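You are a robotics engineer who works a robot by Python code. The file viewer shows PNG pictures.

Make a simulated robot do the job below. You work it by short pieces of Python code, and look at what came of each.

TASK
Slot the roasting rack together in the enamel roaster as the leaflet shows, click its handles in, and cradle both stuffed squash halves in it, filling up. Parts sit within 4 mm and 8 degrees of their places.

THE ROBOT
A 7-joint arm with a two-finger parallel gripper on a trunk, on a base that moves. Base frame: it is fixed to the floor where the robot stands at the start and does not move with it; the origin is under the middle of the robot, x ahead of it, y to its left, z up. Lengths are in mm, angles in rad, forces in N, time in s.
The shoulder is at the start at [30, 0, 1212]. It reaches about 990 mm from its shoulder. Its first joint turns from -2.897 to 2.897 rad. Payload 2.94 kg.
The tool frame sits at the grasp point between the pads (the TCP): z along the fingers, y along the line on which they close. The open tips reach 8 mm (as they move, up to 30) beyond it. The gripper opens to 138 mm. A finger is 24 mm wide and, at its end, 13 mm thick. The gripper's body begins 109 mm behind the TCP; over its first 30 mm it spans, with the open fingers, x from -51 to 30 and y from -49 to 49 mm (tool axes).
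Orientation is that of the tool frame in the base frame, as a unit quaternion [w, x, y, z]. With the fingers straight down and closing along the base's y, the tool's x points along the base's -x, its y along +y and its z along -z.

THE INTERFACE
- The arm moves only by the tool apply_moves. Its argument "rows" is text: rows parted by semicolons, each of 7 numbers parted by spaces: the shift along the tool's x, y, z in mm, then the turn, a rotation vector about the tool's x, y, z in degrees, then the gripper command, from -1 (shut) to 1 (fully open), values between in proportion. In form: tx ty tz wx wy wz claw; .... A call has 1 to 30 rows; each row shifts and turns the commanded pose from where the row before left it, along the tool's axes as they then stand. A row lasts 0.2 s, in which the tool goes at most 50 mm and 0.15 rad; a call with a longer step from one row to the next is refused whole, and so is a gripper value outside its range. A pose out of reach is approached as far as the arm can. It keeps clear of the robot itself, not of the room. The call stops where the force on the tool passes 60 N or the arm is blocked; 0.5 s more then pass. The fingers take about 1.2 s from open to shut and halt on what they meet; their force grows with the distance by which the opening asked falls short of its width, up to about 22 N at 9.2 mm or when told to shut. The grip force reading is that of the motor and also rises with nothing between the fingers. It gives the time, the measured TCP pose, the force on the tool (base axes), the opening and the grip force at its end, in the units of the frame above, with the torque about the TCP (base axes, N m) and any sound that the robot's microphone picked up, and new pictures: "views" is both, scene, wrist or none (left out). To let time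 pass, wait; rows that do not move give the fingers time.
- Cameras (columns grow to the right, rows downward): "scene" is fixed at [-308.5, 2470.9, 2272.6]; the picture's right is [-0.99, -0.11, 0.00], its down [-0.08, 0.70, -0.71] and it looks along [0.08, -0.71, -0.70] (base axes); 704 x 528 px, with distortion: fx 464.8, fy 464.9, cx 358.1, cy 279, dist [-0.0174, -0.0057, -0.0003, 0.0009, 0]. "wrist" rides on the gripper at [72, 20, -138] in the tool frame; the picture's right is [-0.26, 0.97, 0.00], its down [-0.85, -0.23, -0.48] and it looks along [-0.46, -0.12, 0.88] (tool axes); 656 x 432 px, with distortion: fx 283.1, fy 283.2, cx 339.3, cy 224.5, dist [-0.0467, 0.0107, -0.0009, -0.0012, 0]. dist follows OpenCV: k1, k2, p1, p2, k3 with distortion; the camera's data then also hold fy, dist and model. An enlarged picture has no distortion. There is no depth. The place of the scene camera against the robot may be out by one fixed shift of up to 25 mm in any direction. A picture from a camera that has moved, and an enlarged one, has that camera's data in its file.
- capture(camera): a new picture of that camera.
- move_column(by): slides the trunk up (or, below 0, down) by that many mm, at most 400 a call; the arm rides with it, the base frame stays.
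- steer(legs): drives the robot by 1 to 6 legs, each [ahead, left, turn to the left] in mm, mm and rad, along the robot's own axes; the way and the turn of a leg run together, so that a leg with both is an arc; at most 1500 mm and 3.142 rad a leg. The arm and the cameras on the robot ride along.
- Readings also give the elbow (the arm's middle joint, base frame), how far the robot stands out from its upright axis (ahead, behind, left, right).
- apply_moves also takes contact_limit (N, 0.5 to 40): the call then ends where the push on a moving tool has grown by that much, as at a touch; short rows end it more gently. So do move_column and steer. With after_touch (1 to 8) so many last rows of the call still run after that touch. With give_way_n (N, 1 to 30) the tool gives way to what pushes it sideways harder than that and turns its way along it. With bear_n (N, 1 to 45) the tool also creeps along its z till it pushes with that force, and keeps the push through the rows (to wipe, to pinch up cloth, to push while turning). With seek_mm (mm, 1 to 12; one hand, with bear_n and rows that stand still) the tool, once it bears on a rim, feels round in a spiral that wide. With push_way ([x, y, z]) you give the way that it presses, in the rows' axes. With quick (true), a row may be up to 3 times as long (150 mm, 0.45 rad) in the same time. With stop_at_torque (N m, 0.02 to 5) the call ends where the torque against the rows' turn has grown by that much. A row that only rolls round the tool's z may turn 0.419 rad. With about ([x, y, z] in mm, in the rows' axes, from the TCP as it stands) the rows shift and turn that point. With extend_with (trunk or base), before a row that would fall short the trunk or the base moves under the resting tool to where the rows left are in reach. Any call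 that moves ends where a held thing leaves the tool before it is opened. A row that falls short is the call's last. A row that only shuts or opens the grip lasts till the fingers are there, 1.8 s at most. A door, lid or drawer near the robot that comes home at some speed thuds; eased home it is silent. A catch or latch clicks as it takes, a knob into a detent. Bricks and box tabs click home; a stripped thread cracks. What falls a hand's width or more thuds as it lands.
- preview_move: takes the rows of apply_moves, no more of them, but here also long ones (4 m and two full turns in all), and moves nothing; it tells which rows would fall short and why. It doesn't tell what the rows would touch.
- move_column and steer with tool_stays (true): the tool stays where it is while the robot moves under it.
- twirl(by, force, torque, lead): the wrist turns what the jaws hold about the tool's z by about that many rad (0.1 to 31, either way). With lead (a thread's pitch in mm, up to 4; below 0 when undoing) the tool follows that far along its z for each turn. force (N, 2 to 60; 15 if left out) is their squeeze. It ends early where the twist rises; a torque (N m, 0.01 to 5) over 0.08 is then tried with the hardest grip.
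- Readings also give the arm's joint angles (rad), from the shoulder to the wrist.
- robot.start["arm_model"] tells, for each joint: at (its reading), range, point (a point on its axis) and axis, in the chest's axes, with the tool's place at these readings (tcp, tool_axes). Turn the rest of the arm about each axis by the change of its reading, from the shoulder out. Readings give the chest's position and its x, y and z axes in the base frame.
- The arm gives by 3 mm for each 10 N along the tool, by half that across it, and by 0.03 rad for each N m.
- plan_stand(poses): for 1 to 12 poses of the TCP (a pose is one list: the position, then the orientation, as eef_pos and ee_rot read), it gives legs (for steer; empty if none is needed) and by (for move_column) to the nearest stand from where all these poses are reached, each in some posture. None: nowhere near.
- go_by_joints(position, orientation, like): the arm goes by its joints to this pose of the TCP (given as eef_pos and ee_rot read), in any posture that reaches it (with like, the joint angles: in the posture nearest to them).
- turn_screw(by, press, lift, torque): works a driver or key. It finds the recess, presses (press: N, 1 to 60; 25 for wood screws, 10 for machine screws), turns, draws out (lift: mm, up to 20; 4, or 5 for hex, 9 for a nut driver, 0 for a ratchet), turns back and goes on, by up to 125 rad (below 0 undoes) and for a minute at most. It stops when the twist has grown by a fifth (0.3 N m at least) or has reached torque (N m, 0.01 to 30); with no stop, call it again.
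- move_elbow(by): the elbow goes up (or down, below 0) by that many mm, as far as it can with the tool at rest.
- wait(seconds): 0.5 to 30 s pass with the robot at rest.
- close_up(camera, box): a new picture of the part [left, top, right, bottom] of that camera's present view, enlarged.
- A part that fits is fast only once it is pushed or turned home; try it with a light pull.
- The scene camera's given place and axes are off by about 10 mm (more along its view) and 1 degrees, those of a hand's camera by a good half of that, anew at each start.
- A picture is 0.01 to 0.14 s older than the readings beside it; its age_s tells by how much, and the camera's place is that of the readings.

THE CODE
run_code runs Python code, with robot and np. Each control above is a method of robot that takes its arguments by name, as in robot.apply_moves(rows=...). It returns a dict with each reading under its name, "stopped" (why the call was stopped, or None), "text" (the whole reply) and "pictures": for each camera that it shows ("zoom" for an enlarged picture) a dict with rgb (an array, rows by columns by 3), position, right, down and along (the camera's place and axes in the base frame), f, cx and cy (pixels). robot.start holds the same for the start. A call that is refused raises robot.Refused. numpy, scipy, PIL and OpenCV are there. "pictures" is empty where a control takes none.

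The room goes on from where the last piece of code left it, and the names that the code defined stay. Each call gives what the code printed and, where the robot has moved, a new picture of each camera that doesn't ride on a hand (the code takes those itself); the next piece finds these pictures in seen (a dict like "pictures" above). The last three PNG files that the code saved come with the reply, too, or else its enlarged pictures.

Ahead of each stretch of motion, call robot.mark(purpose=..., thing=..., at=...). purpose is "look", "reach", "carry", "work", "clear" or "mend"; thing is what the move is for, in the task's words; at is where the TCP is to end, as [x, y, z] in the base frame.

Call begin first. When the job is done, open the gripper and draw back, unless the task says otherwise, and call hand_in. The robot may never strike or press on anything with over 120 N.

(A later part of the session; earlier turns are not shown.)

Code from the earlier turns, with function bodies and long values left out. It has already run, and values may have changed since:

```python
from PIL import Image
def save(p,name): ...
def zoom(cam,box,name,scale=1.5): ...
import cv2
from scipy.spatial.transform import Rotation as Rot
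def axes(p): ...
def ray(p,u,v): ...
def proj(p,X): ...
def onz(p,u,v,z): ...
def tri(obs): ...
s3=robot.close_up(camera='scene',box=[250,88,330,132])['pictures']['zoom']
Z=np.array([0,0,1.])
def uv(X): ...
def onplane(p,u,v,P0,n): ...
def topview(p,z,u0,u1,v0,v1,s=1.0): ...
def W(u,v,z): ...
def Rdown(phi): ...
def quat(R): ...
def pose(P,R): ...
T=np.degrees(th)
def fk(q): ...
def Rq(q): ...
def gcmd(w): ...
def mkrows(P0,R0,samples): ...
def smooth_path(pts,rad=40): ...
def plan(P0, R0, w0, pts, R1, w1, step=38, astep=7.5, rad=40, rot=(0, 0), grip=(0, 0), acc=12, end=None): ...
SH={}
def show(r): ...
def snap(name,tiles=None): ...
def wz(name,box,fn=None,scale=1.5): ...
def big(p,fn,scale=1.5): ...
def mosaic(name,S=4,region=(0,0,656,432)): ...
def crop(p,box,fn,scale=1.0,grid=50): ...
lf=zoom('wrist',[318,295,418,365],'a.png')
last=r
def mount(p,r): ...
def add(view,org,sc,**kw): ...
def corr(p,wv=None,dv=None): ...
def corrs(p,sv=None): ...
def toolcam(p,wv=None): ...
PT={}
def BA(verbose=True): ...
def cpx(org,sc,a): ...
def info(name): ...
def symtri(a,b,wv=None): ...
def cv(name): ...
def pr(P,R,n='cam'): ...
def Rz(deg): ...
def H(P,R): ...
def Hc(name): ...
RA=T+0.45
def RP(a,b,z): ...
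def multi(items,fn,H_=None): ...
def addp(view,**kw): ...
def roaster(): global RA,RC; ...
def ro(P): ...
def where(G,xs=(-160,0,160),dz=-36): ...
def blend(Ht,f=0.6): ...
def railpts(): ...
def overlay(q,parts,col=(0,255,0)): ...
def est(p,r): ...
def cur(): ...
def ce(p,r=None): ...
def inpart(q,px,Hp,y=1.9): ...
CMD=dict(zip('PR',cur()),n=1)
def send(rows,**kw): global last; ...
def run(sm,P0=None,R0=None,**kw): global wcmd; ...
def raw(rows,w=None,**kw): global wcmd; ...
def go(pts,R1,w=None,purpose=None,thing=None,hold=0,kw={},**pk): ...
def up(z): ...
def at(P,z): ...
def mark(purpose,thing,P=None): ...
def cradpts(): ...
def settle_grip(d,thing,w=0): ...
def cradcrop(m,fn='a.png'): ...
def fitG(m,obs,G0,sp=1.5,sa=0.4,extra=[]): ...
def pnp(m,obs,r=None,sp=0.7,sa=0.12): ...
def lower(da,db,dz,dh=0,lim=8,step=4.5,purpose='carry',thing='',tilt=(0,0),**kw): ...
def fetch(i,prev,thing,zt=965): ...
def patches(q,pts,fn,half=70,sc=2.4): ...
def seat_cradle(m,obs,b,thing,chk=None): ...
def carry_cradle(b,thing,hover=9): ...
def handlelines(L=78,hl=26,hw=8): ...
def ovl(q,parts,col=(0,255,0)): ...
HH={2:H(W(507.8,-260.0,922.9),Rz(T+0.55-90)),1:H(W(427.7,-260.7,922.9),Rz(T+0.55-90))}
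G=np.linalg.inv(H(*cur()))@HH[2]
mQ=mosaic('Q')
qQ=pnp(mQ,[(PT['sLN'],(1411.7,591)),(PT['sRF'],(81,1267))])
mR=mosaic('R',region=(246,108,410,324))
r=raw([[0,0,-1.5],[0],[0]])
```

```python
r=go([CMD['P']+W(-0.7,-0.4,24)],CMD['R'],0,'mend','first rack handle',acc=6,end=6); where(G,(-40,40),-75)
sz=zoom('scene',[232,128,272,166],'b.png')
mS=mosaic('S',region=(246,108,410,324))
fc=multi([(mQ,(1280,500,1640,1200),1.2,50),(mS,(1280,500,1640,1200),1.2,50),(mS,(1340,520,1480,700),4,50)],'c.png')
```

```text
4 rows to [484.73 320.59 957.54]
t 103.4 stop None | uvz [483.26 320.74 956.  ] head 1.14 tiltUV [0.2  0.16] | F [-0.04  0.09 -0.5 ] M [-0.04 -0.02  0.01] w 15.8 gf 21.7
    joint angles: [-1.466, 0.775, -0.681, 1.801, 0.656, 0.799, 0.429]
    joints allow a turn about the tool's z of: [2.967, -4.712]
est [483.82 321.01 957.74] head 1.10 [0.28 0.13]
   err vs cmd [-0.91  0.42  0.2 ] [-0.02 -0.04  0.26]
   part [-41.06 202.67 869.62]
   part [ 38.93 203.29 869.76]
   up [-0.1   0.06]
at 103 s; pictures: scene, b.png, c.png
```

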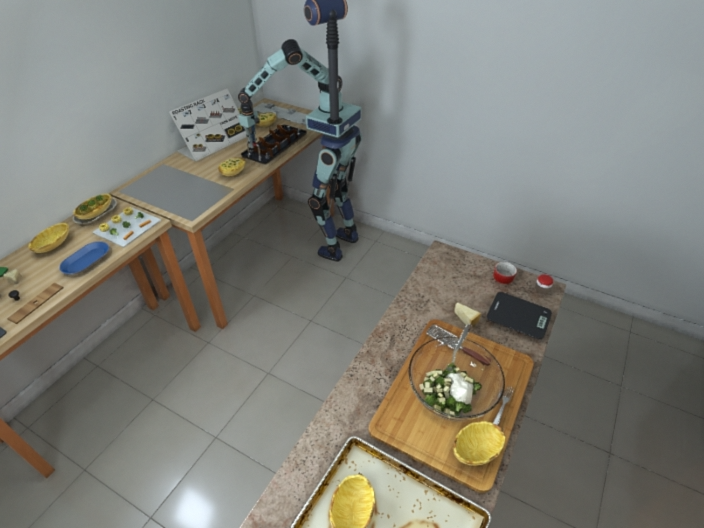

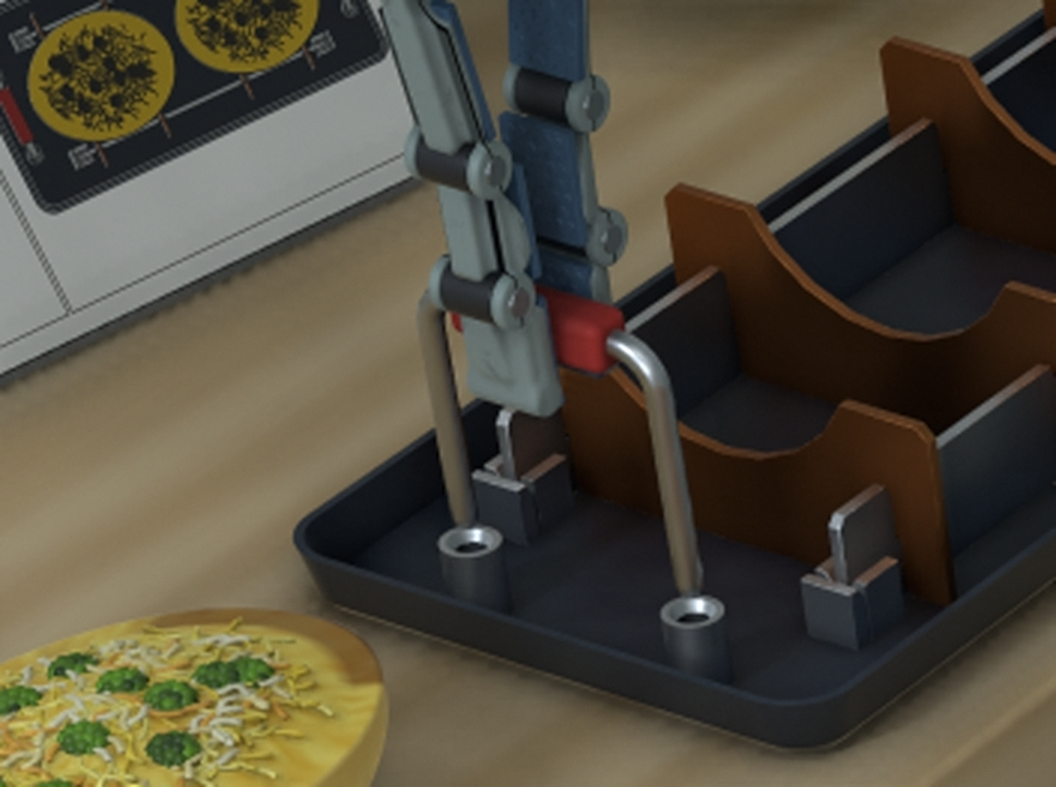

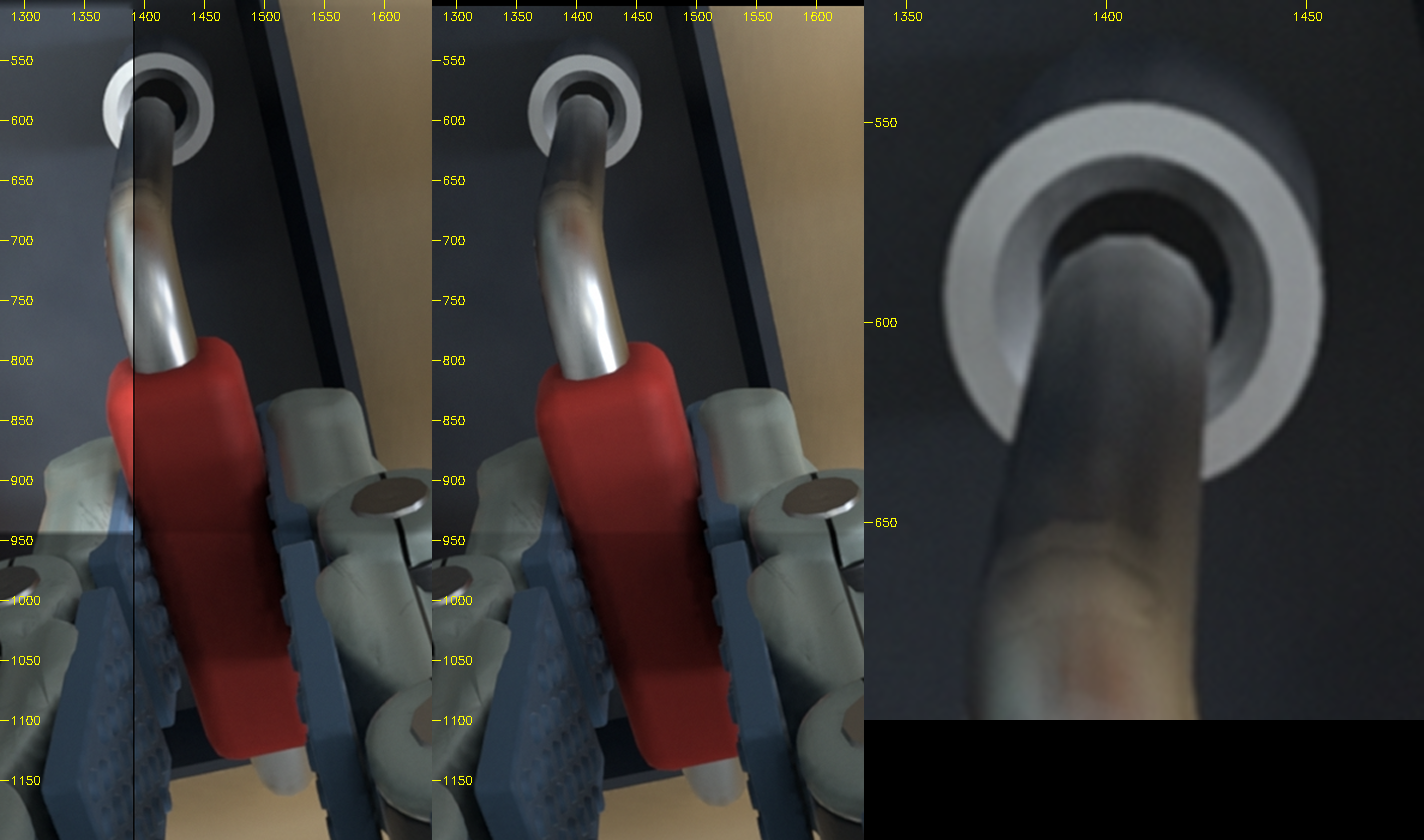

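```python
r=lower(0.7,-0.3,920.5-CMD['P'][2],-0.3,lim=28,step=4,purpose='mend',thing='first rack handle'); where(G,(-40,40),-75)
sz=zoom('scene',[232,128,272,166],'b.png')
mR2=mosaic('R2',region=(246,108,410,324))
fc=multi([(mR,(1280,500,1640,1200),1.2,50),(mR2,(1280,500,1640,1200),1.2,50)],'c.png')
```

```text
t 105.8 stop None | uvz [485.34 320.42 927.  ] head 0.55 tiltUV [0.52 0.34] | F [-3.14 -2.07 20.  ] M [-0.16 -0.01 -0.02] w 15.8 gf 21.3
    joint angles: [-1.431, 0.826, -0.634, 1.799, 0.693, 0.744, 0.412]
    joints allow a turn about the tool's z of: [2.967, -4.712]
    heard: snap
est [485.11 320.84 928.09] head 0.54 [0.46 0.32]
   err vs cmd [0.14 0.33 7.59] [ 0.17 -0.22 -0.05]
   part [-39.48 203.17 839.84]
   part [ 40.51 203.   840.25]
   up [-0.29 -0.13]
at 106 s; pictures: scene, b.png, c.png
```

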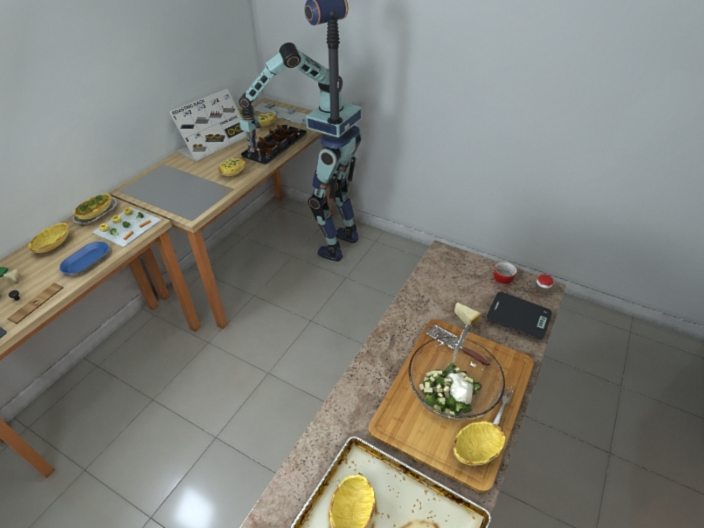

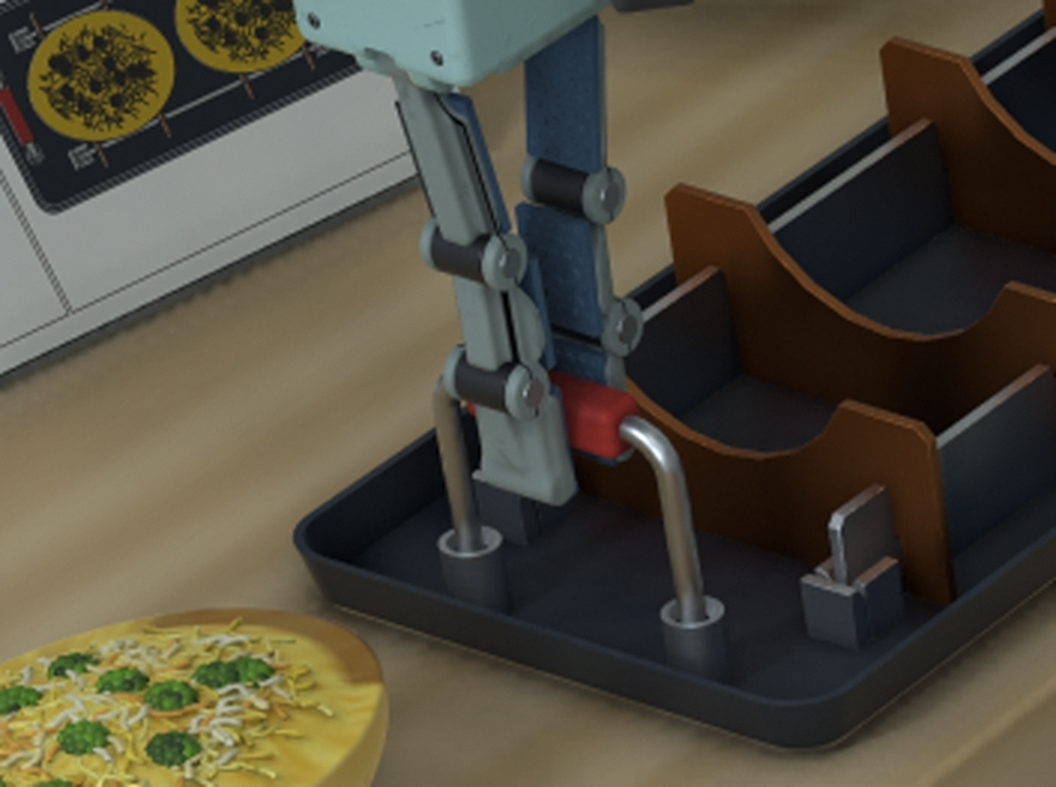

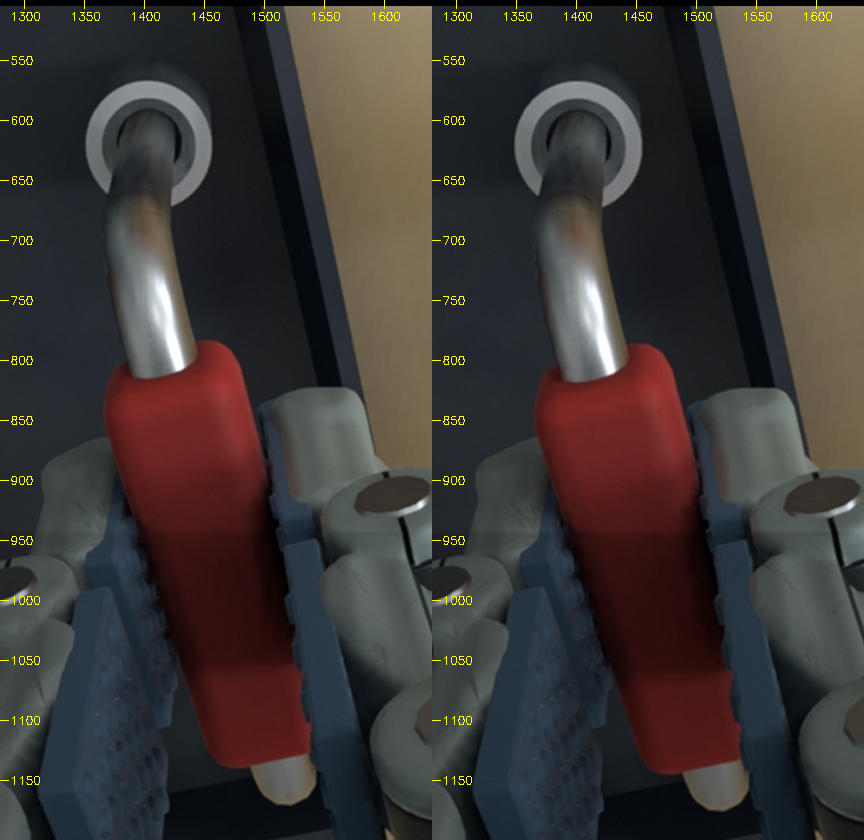

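```python
def fz(r): return (r.get('mean force') or r['contact_force'])[2]
def tug(thing):
    f0=last['contact_force'][2]; d=(f0+0.5)/2.35; mark('work',thing,CMD['P']+d*Z)
    r=raw([[0,0,-d*.45],[0,0,-d*.35],[0,0,-d*.2],[0],[0],[0]]); f=fz(r); print('pull',f)
    if f>-1.5 and 'pop' not in r['text']:
        r=raw([[0,0,-(f+2.2)/2.6],[0],[0],[0]]); print('pull',fz(r))
    return r
r=tug('first rack handle')
```

```text
t 107.0 stop None | uvz [485.34 320.42 927.  ] head 0.55 tiltUV [0.4  0.32] | F [ 0.95 -0.47 -3.9 ] M [ 0.06 -0.08 -0.01] w 15.8 gf 21.6
    mean force: [0.32, -0.51, -2.94]
    joint angles: [-1.433, 0.82, -0.634, 1.805, 0.688, 0.742, 0.414]
    joints allow a turn about the tool's z of: [2.967, -4.712]
est [485.06 320.8  928.22] head 0.56 [0.41 0.23]
   err vs cmd [ 0.12  0.32 -1.01] [ 0.09 -0.17 -0.03]
pull -2.94
at 107 s; pictures: scene
```

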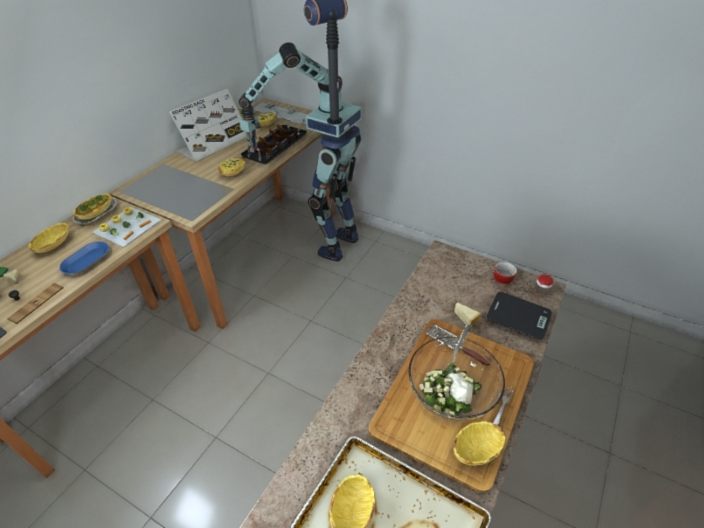

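```python
mark('clear','first rack handle'); r=raw([[0]],34)
Pt=at(HH[1][:3,3],936.5)
r=go([up(990),W(495,-150,992),at(Pt,992),Pt],Rdown(T+0.55-90),34,'reach','second rack handle',rad=[30,90,22],rot=(70,50),acc=11,end=7,step=42)
P,R=cur(); print('left to go',uv(Pt-P))
mO=mosaic('O2',region=(164,108,492,380))
crop(ovl(ce(mO),[(HH[1],handlelines(75,26,7))]),(1000,500,2000,1500),'a.png',1,100);
sz=zoom('scene',[232,110,312,170],'b.png')
```

```text
t 107.8 stop None | uvz [485.17 321.1  929.6 ] head 0.55 tiltUV [0.4  0.32] | F [0.7 0.4 0.1] M [-0.02  0.01 -0.02] w 33.7 gf 0.1
    mean force: [0.02, -0.14, -0.84]
    joint angles: [-1.433, 0.82, -0.635, 1.803, 0.688, 0.745, 0.414]
    joints allow a turn about the tool's z of: [2.967, -4.712]
est [485.03 321.36 929.37] head 0.57 [0.4  0.25]
   err vs cmd [0.09 0.87 0.14] [ 0.1  -0.16 -0.02]
21 rows to [ 427.7 -260.7  936.5]
t 112.4 stop None | uvz [ 429.2  -261.09  936.  ] head -89.32 tiltUV [0.06 0.1 ] | F [0.42 0.29 0.1 ] M [ 0.01 -0.01 -0.03] w 33.7 gf 0.0
    joint angles: [-0.178, 0.572, -0.908, 2.487, 1.044, 0.518, -0.07]
    joints allow a turn about the tool's z of: [3.316, -5.061]
est [ 429.31 -261.15  936.46] head -89.37 [0.01 0.08]
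   err vs cmd [ 1.59 -0.44 -0.03] [ 0.07 -0.01  0.08]
left to go [-1.61  0.45  0.04]
at 112 s; pictures: scene, a.png, b.png
```

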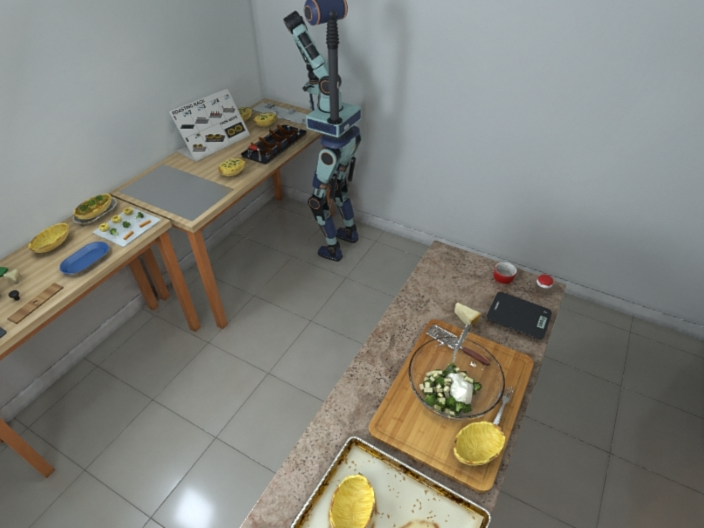

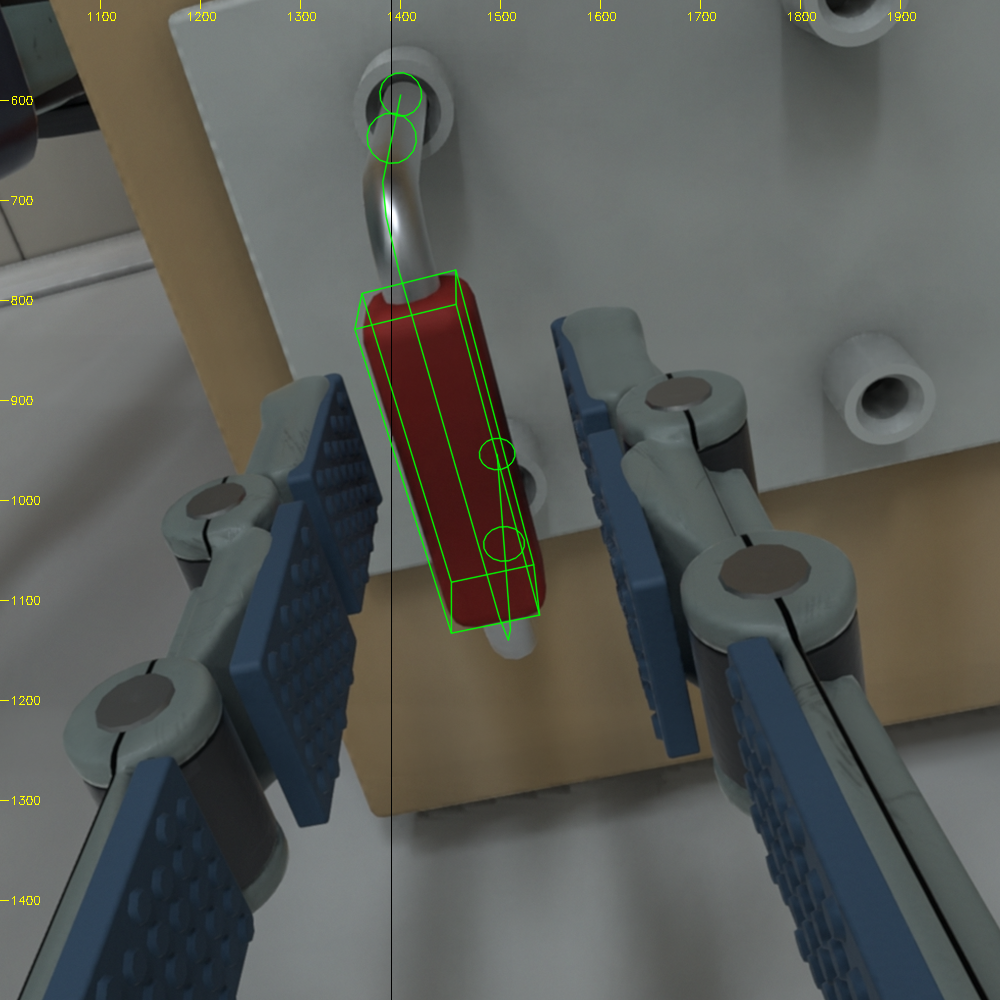

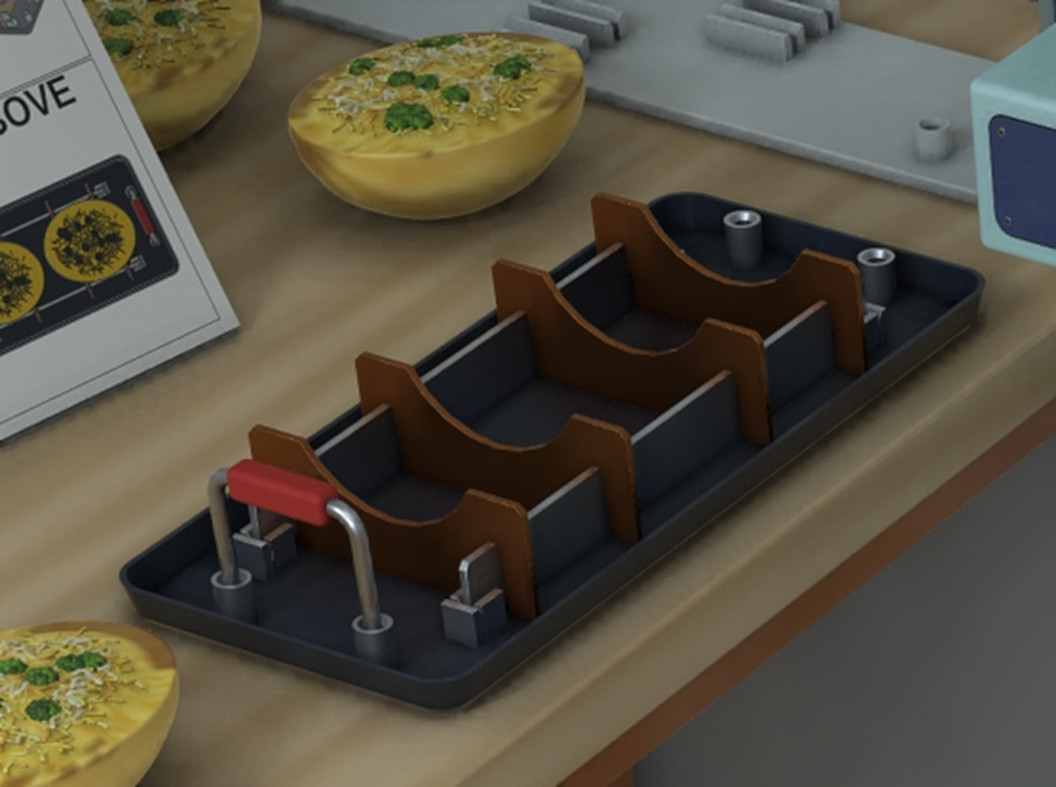

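```python
r=raw([[0]],0)
assert 10<r['grip_width']<17
G=np.linalg.inv(H(*cur()))@HH[1]; G[1,3]=0; print(G[:3,3],np.degrees(Rot.from_matrix(G[:3,:3]@np.diag([-1,1,-1])).as_rotvec()))
Ht=H(RP(1.2,-201.8+0.5,865.8+75+8),Rz(RA))@np.linalg.inv(G); Pt=Ht[:3,3]
r=go([up(992),W(482,-185,995),at(Pt,992),Pt],Ht[:3,:3],0,'carry','second rack handle',rad=[25,50,20],rot=(40,25),acc=10,end=6)
where(G,(-40,40),-75)
mT=mosaic('T'); big(mT,'a.png',0.5)
sz=zoom('scene',[272,105,312,143],'b.png')
fc=multi([(mQ,(1280,500,1640,1200),1.2,50),(mT,(1280,500,1640,1200),1.2,50),(mT,(1340,520,1480,700),4,50)],'c.png')
```

```text
t 113.4 stop None | uvz [ 429.33 -261.15  936.  ] head -89.47 tiltUV [0.06 0.1 ] | F [0.91 0.16 0.2 ] M [-0.05  0.01  0.01] w 16.0 gf 21.8
    mean force: [-0.04, 0.13, -0.17]
    joint angles: [-0.178, 0.572, -0.908, 2.487, 1.044, 0.517, -0.07]
    joints allow a turn about the tool's z of: [3.316, -5.061]
est [ 429.39 -261.32  936.46] head -89.42 [0.02 0.06]
   err vs cmd [ 0.87 -0.4  -0.01] [ 0.04 -0.01  0.01]
[ 0.63  0.   13.56] [ 0.02 -0.06  0.03]
19 rows to [489.96 -83.29 962.35]
t 117.5 stop None | uvz [489.73 -83.69 959.4 ] head 0.69 tiltUV [0.34 0.07] | F [-0.71  0.14  0.2 ] M [ 0.01 -0.03  0.  ] w 16.0 gf 22.5
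    joint angles: [-0.639, 0.365, -0.689, 2.492, 0.595, 0.424, -0.583]
    joints allow a turn about the tool's z of: [4.189, -4.189]
est [489.25 -82.59 961.04] head 0.59 [0.32 0.18]
   err vs cmd [-0.7   0.7  -1.31] [ 0.16 -0.38  0.09]
   part [ -38.92 -200.42  872.22]
   part [  41.08 -200.29  872.75]
   up [-0.38 -0.16]
at 118 s; pictures: scene, a.png, b.png, c.png
```

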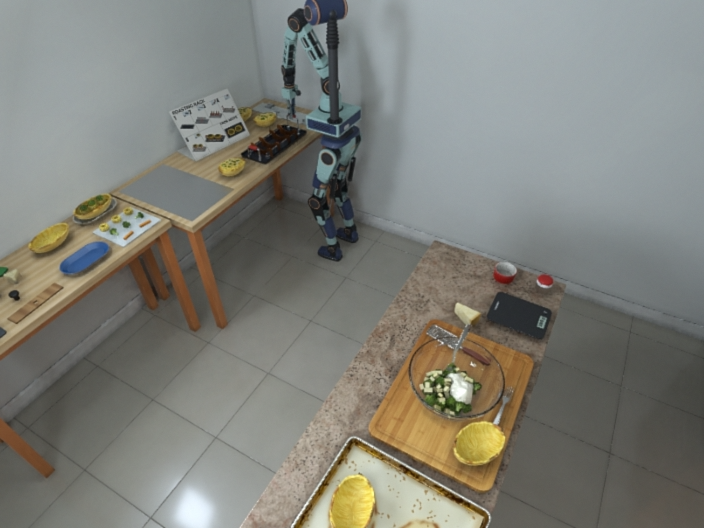

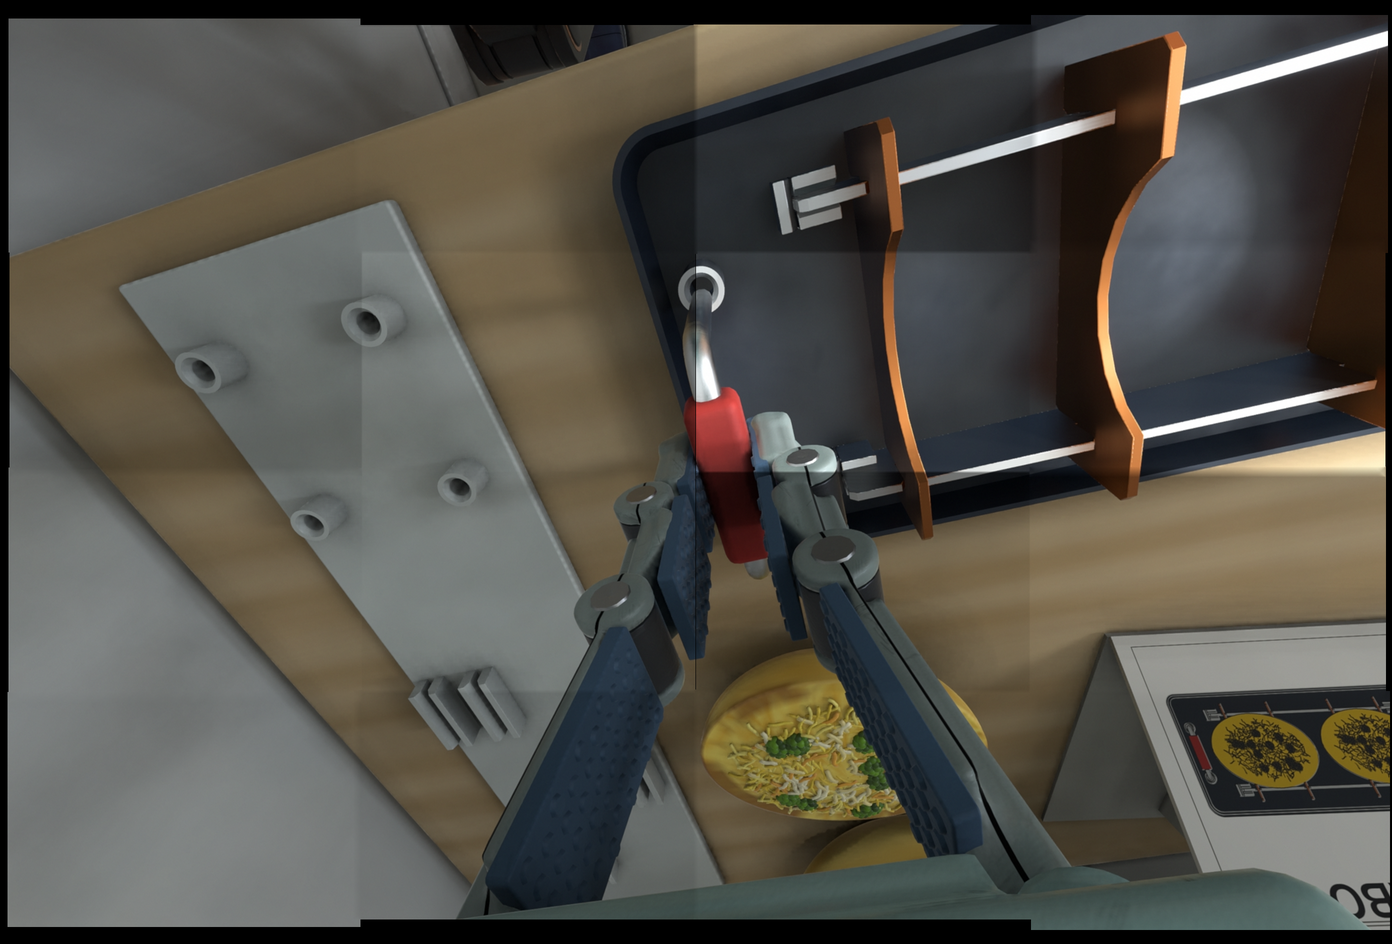

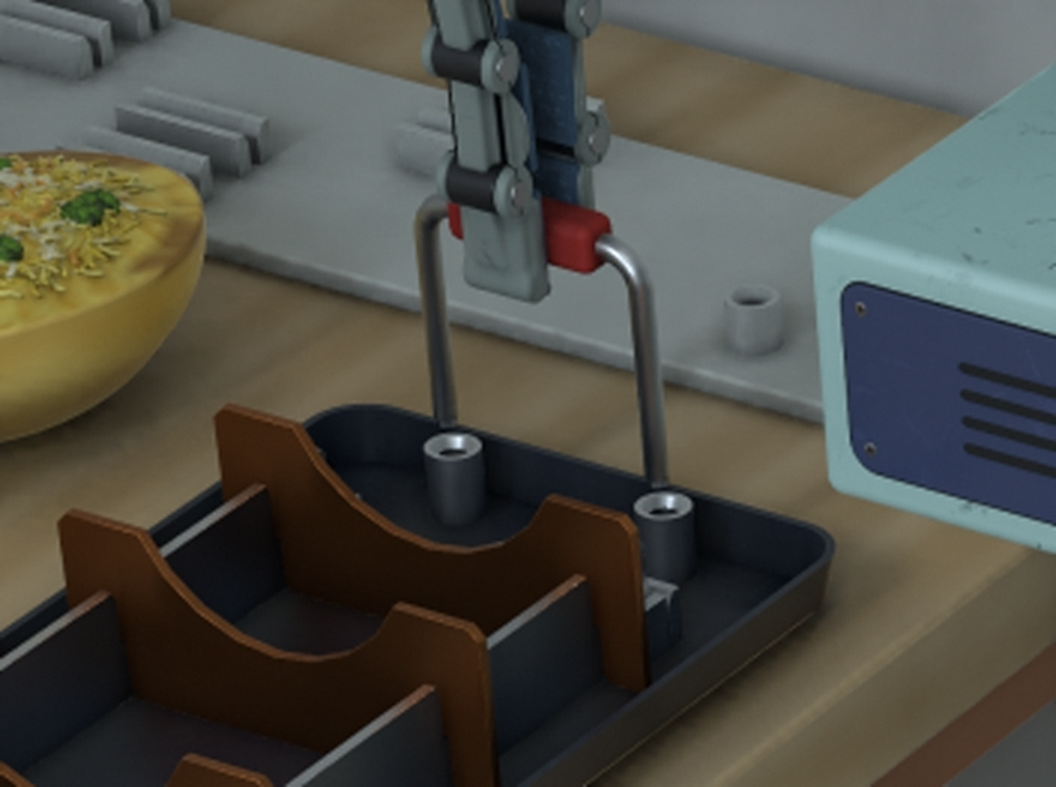

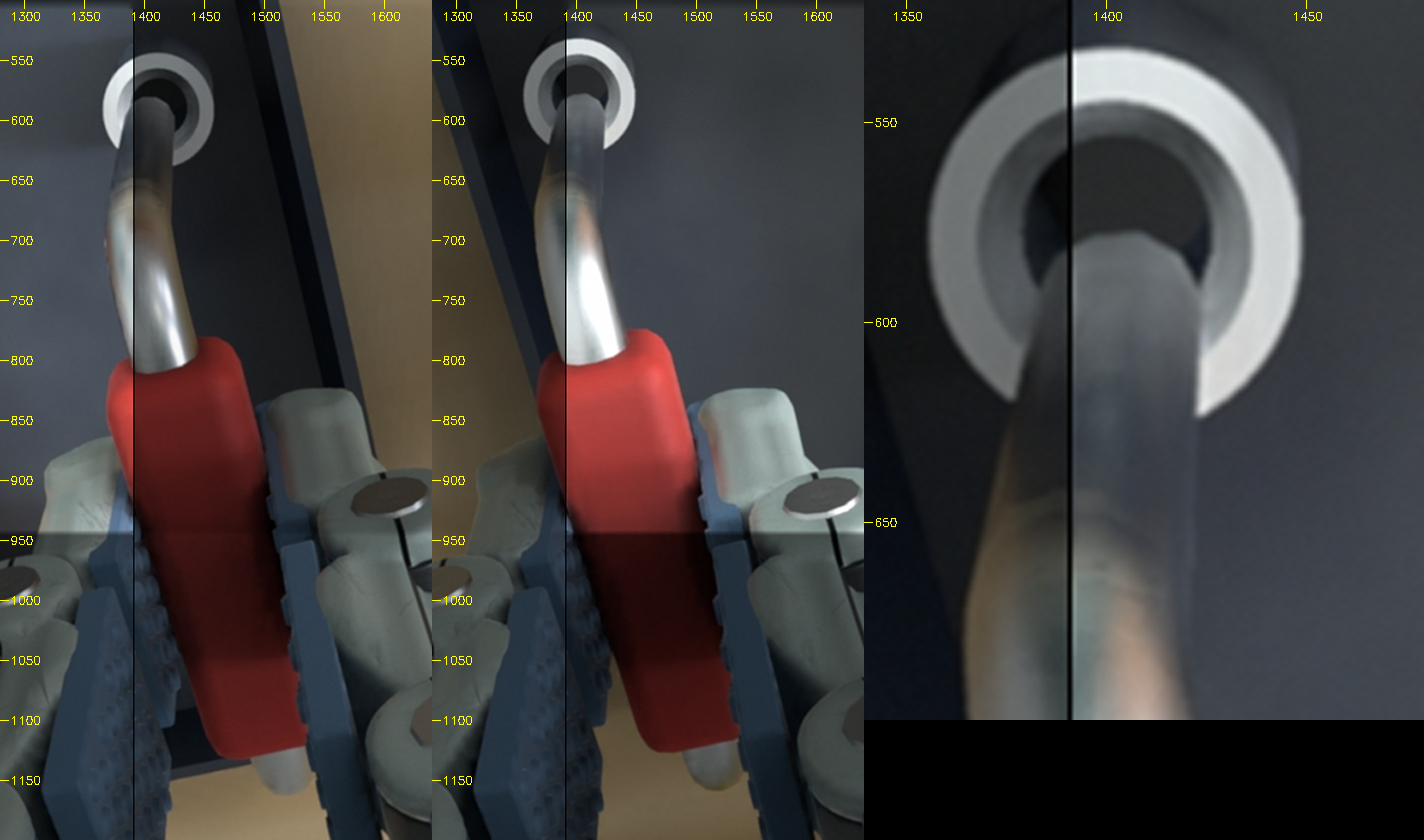

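```python
sk=fc(1115,237)
qT=pnp(mT,[(PT['sRN'],sk),(PT['kRN3'],(1545,366))])
leg=ro(onz(qT,1402.5,598.5,877)); so=ro(onz(qT,*sk,865.8)); print(leg,so)
d=so-leg; assert np.abs(d[:2]).max()<3
r=lower(d[0]+0.4,d[1],835-872.3,-0.1,lim=24,step=4,purpose='work',thing='second rack handle',tilt=(0,0.25)); where(G,(-40,40),-75)
sz=zoom('scene',[272,105,312,143],'b.png')
```

```text
pnp [-0.   -0.18  0.54] [-0.    0.02  0.01] res [-0.64  0.91  0.53 -0.74]
[ -38.6  -201.62  877.  ] [ -40.2  -201.58  865.8 ]
t 119.9 stop None | uvz [487.95 -82.81 929.3 ] head 0.55 tiltUV [0.11 0.02] | F [-0.58 -0.68 19.3 ] M [-0.04  0.02 -0.04] w 15.6 gf 21.7
    joint angles: [-0.499, 0.452, -0.534, 2.489, 0.735, 0.337, -0.705]
    joints allow a turn about the tool's z of: [4.189, -4.189]
    heard: snap
est [488.37 -83.02 930.86] head 0.43 [ 0.16 -0.02]
   err vs cmd [-0.04 -0.12  6.46] [-0.07 -0.4   0.01]
   part [ -40.05 -201.03  842.15]
   part [  39.95 -201.13  842.46]
   up [-0.22  0.04]
at 120 s; pictures: scene, b.png
```

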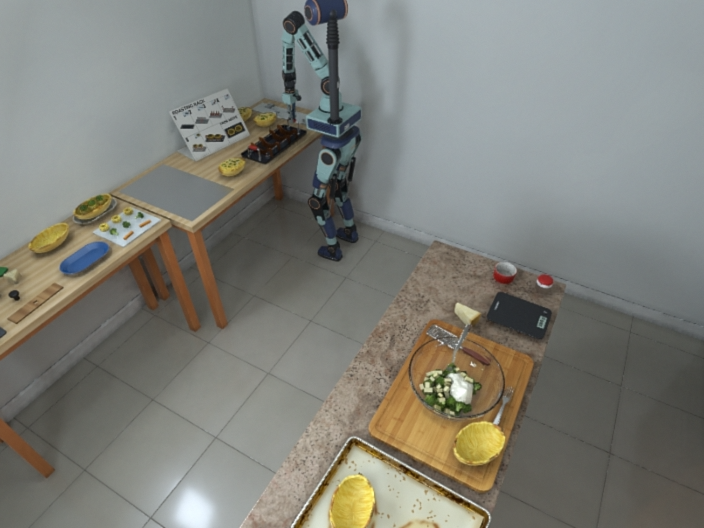

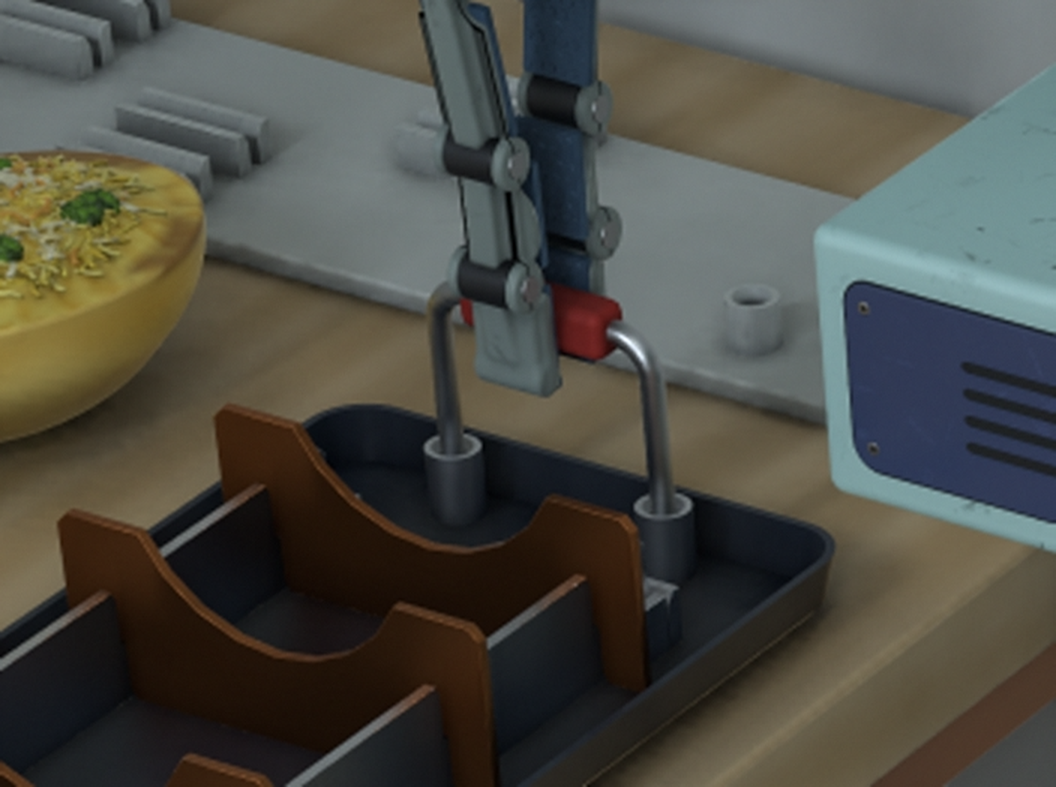

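```python
d=6.9; mark('work','second rack handle',CMD['P']+d*Z)
r=raw([[0,0,-d*.45],[0,0,-d*.35],[0,0,-d*.2],[0],[0],[0]]); f=fz(r); print('pull',f)
if f>-1.5 and 'pop' not in r['text']:
    r=raw([[0,0,-(f+2.4)/3.1],[0],[0],[0]]); print('pull',fz(r))
```

```text
t 121.2 stop None | uvz [487.94 -83.03 929.3 ] head 0.55 tiltUV [0.11 0.02] | F [ 0.22 -2.08 -3.5 ] M [ 0.01 -0.18 -0.02] w 15.6 gf 21.6
    mean force: [-0.68, -2.81, -4.68]
    joint angles: [-0.501, 0.449, -0.534, 2.492, 0.731, 0.335, -0.703]
    joints allow a turn about the tool's z of: [4.189, -4.189]
est [488.66 -82.79 930.51] head 0.49 [ 0.15 -0.03]
   err vs cmd [ 0.23  0.12 -0.8 ] [-0.08 -0.38  0.07]
pull -4.68
at 121 s; pictures: scene
```

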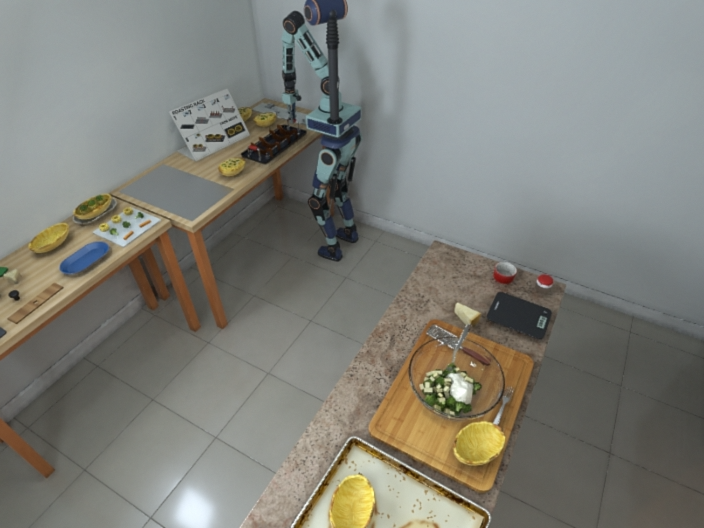

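```python
mark('clear','second rack handle'); r=raw([[0]],34)
def tv(p,z,uc,vc,half=110,s=2.0):
    im=topview(p,z,uc-half,uc+half,vc-half,vc+half,s); im=np.ascontiguousarray(im)
    for t in range(-100,101,20):
        x=int((half+t)*s); cv2.line(im,(x,0),(x,im.shape[0]),(255,255,255) if t==0 else (120,120,255),1); cv2.line(im,(0,x),(im.shape[1],x),(255,255,255) if t==0 else (120,120,255),1)
    return im
sq1=robot.close_up(camera='scene',box=[228,95,288,140])['pictures']['zoom']; sq2=robot.close_up(camera='scene',box=[205,140,265,185])['pictures']['zoom']
zq=897
row1=np.hstack([tv(cv('A'),zq,512,490),tv(qQ,zq,512,490),tv(corrs(sq2),zq,512,490)])
row2=np.hstack([tv(cv('B'),zq,708,-80),tv(cv('E'),zq,708,-80),tv(corrs(sq1),zq,708,-80)])
row3=np.hstack([tv(cv('B'),zq,880,-70),tv(cv('A'),zq,880,-70),tv(corrs(sq1),zq,880,-70)])
Image.fromarray(np.vstack([row1,row2,row3])).save('a.png')
```

```text
t 122.4 stop None | uvz [487.94 -83.03 929.4 ] head 0.55 tiltUV [0.22 0.05] | F [ 0.51  0.86 -0.4 ] M [-0.    0.01  0.02] w 33.8 gf 0.0
    mean force: [0.06, 0.09, -0.34]
    joint angles: [-0.497, 0.449, -0.532, 2.492, 0.733, 0.335, -0.705]
    joints allow a turn about the tool's z of: [4.189, -4.189]
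est [488.64 -82.85 930.56] head 0.45 [0.19 0.  ]
   err vs cmd [ 0.2   0.06 -0.74] [-0.04 -0.43  0.03]
at 122 s; pictures: scene, a.png
```

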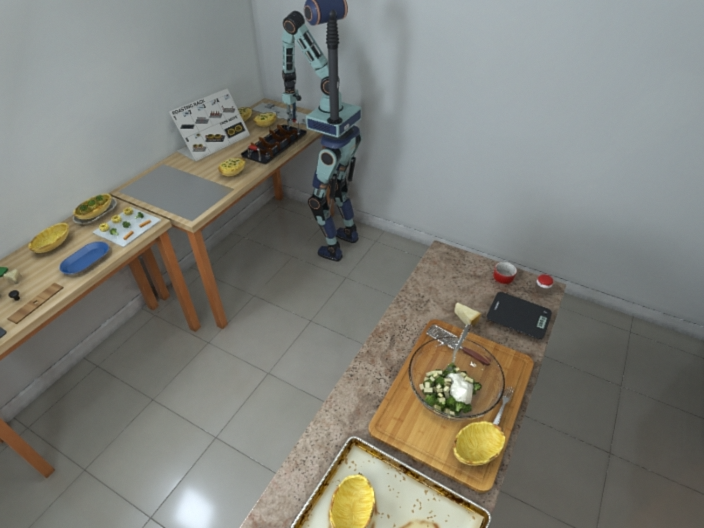

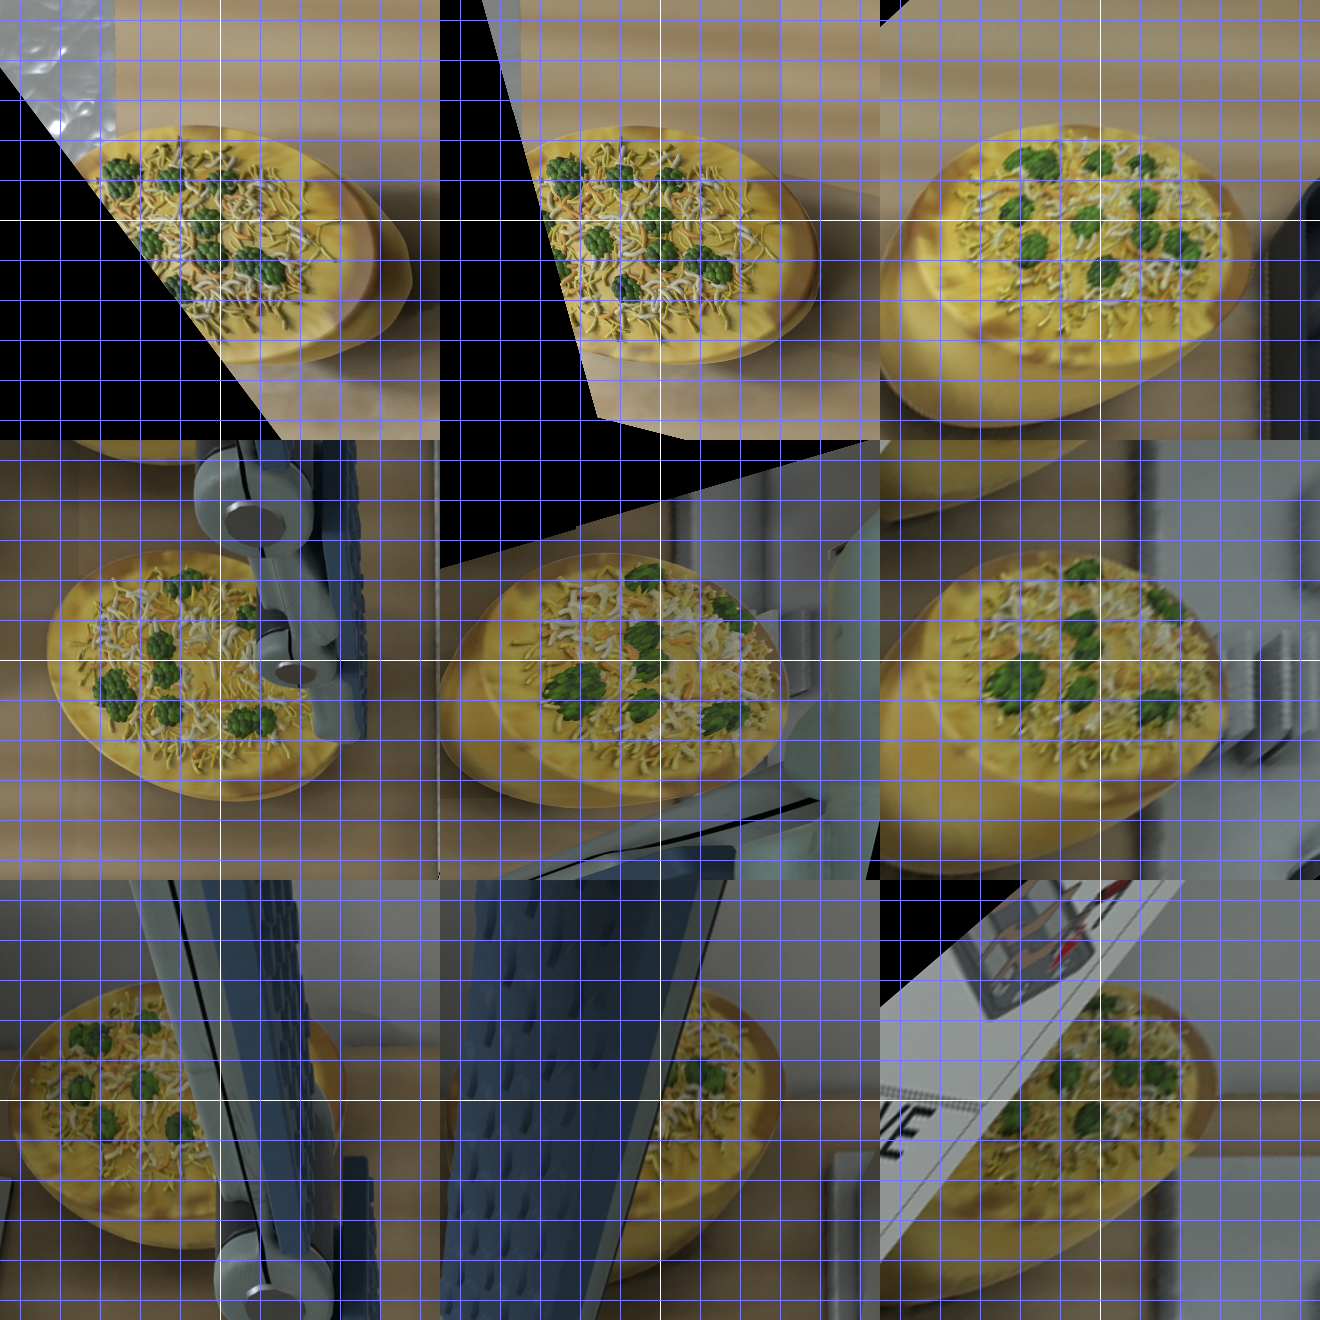

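```python
qA=cv('A'); qs3=corrs(s3)
def vline(obs):
    A_=[];b_=[]
    for q,u,v in obs:
        o,d=ray(q,u,v); n=np.array([-d[1],d[0]]); n/=np.linalg.norm(n); A_.append(n); b_.append(n@o[:2])
    x=np.linalg.lstsq(np.array(A_),np.array(b_),rcond=None)[0]; return uv(np.r_[x,0]),np.array(A_)@x-b_
print('corner',vline([(qA,*cpx((100,800),1.4,(410,973))),(qA,*cpx((100,800),1.4,(250,1145))),(qA,64,1848),(qs3,157/1.5,5/1.5),(qs3,183/1.5,200/1.5)]))
print('back edge',[uv(onz(cv('B'),*cpx((1280,1000),2.2,a),841)) for a in [(5,953),(875,791)]])
# leaflet top view rectified by its sockets
src=np.float32([(196,207),(174,345),(821,355),(815,490)])/1.5
s=2.6; dst=np.float32([(600+201.7*s,280+40*s),(600+201.7*s,280-40*s),(600-201.7*s,280+40*s),(600-201.7*s,280-40*s)])
im=cv2.warpPerspective(np.asarray(lf['rgb']).astype(np.uint8),cv2.getPerspectiveTransform(src,dst),(1200,560),flags=cv2.INTER_CUBIC)
def tvr(p,z,uc,vc,ang,s=2.6,hw=100,hh=75):
    xx,yy=np.meshgrid(np.arange(hw,-hw,-1/s),np.arange(hh,-hh,-1/s)); R=Rz(T+ang)
    X=W(uc,vc,z)+yy[...,None]*R[:,0]+xx[...,None]*R[:,1]
    px=proj(p,X.reshape(-1,3)).reshape(*xx.shape,2).astype(np.float32)
    return cv2.remap(np.asarray(p['rgb']).astype(np.uint8),px[...,0],px[...,1],cv2.INTER_CUBIC)
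row=np.hstack([tvr(corrs(sq2),897,499.5,498,-10),tvr(cv('B'),897,700,-70,-23),tvr(cv('B'),897,882,-58,8)])
Image.fromarray(np.vstack([np.pad(im,((0,0),(0,row.shape[1]-1200),(0,0))),row])).save('a.png')
zoom('scene',[232,100,262,124],'b.png');
big(SH['g3']['full'],'c.png')
```

```text
corner (array([ 999.43, -429.27,    0.  ]), array([-0.16, -0.04,  0.2 ,  0.25, -0.25]))
back edge [array([ 972.07, -357.79,  841.  ]), array([ 969.9, -159. ,  841. ])]
at 122 s; pictures: a.png, b.png, c.png
```

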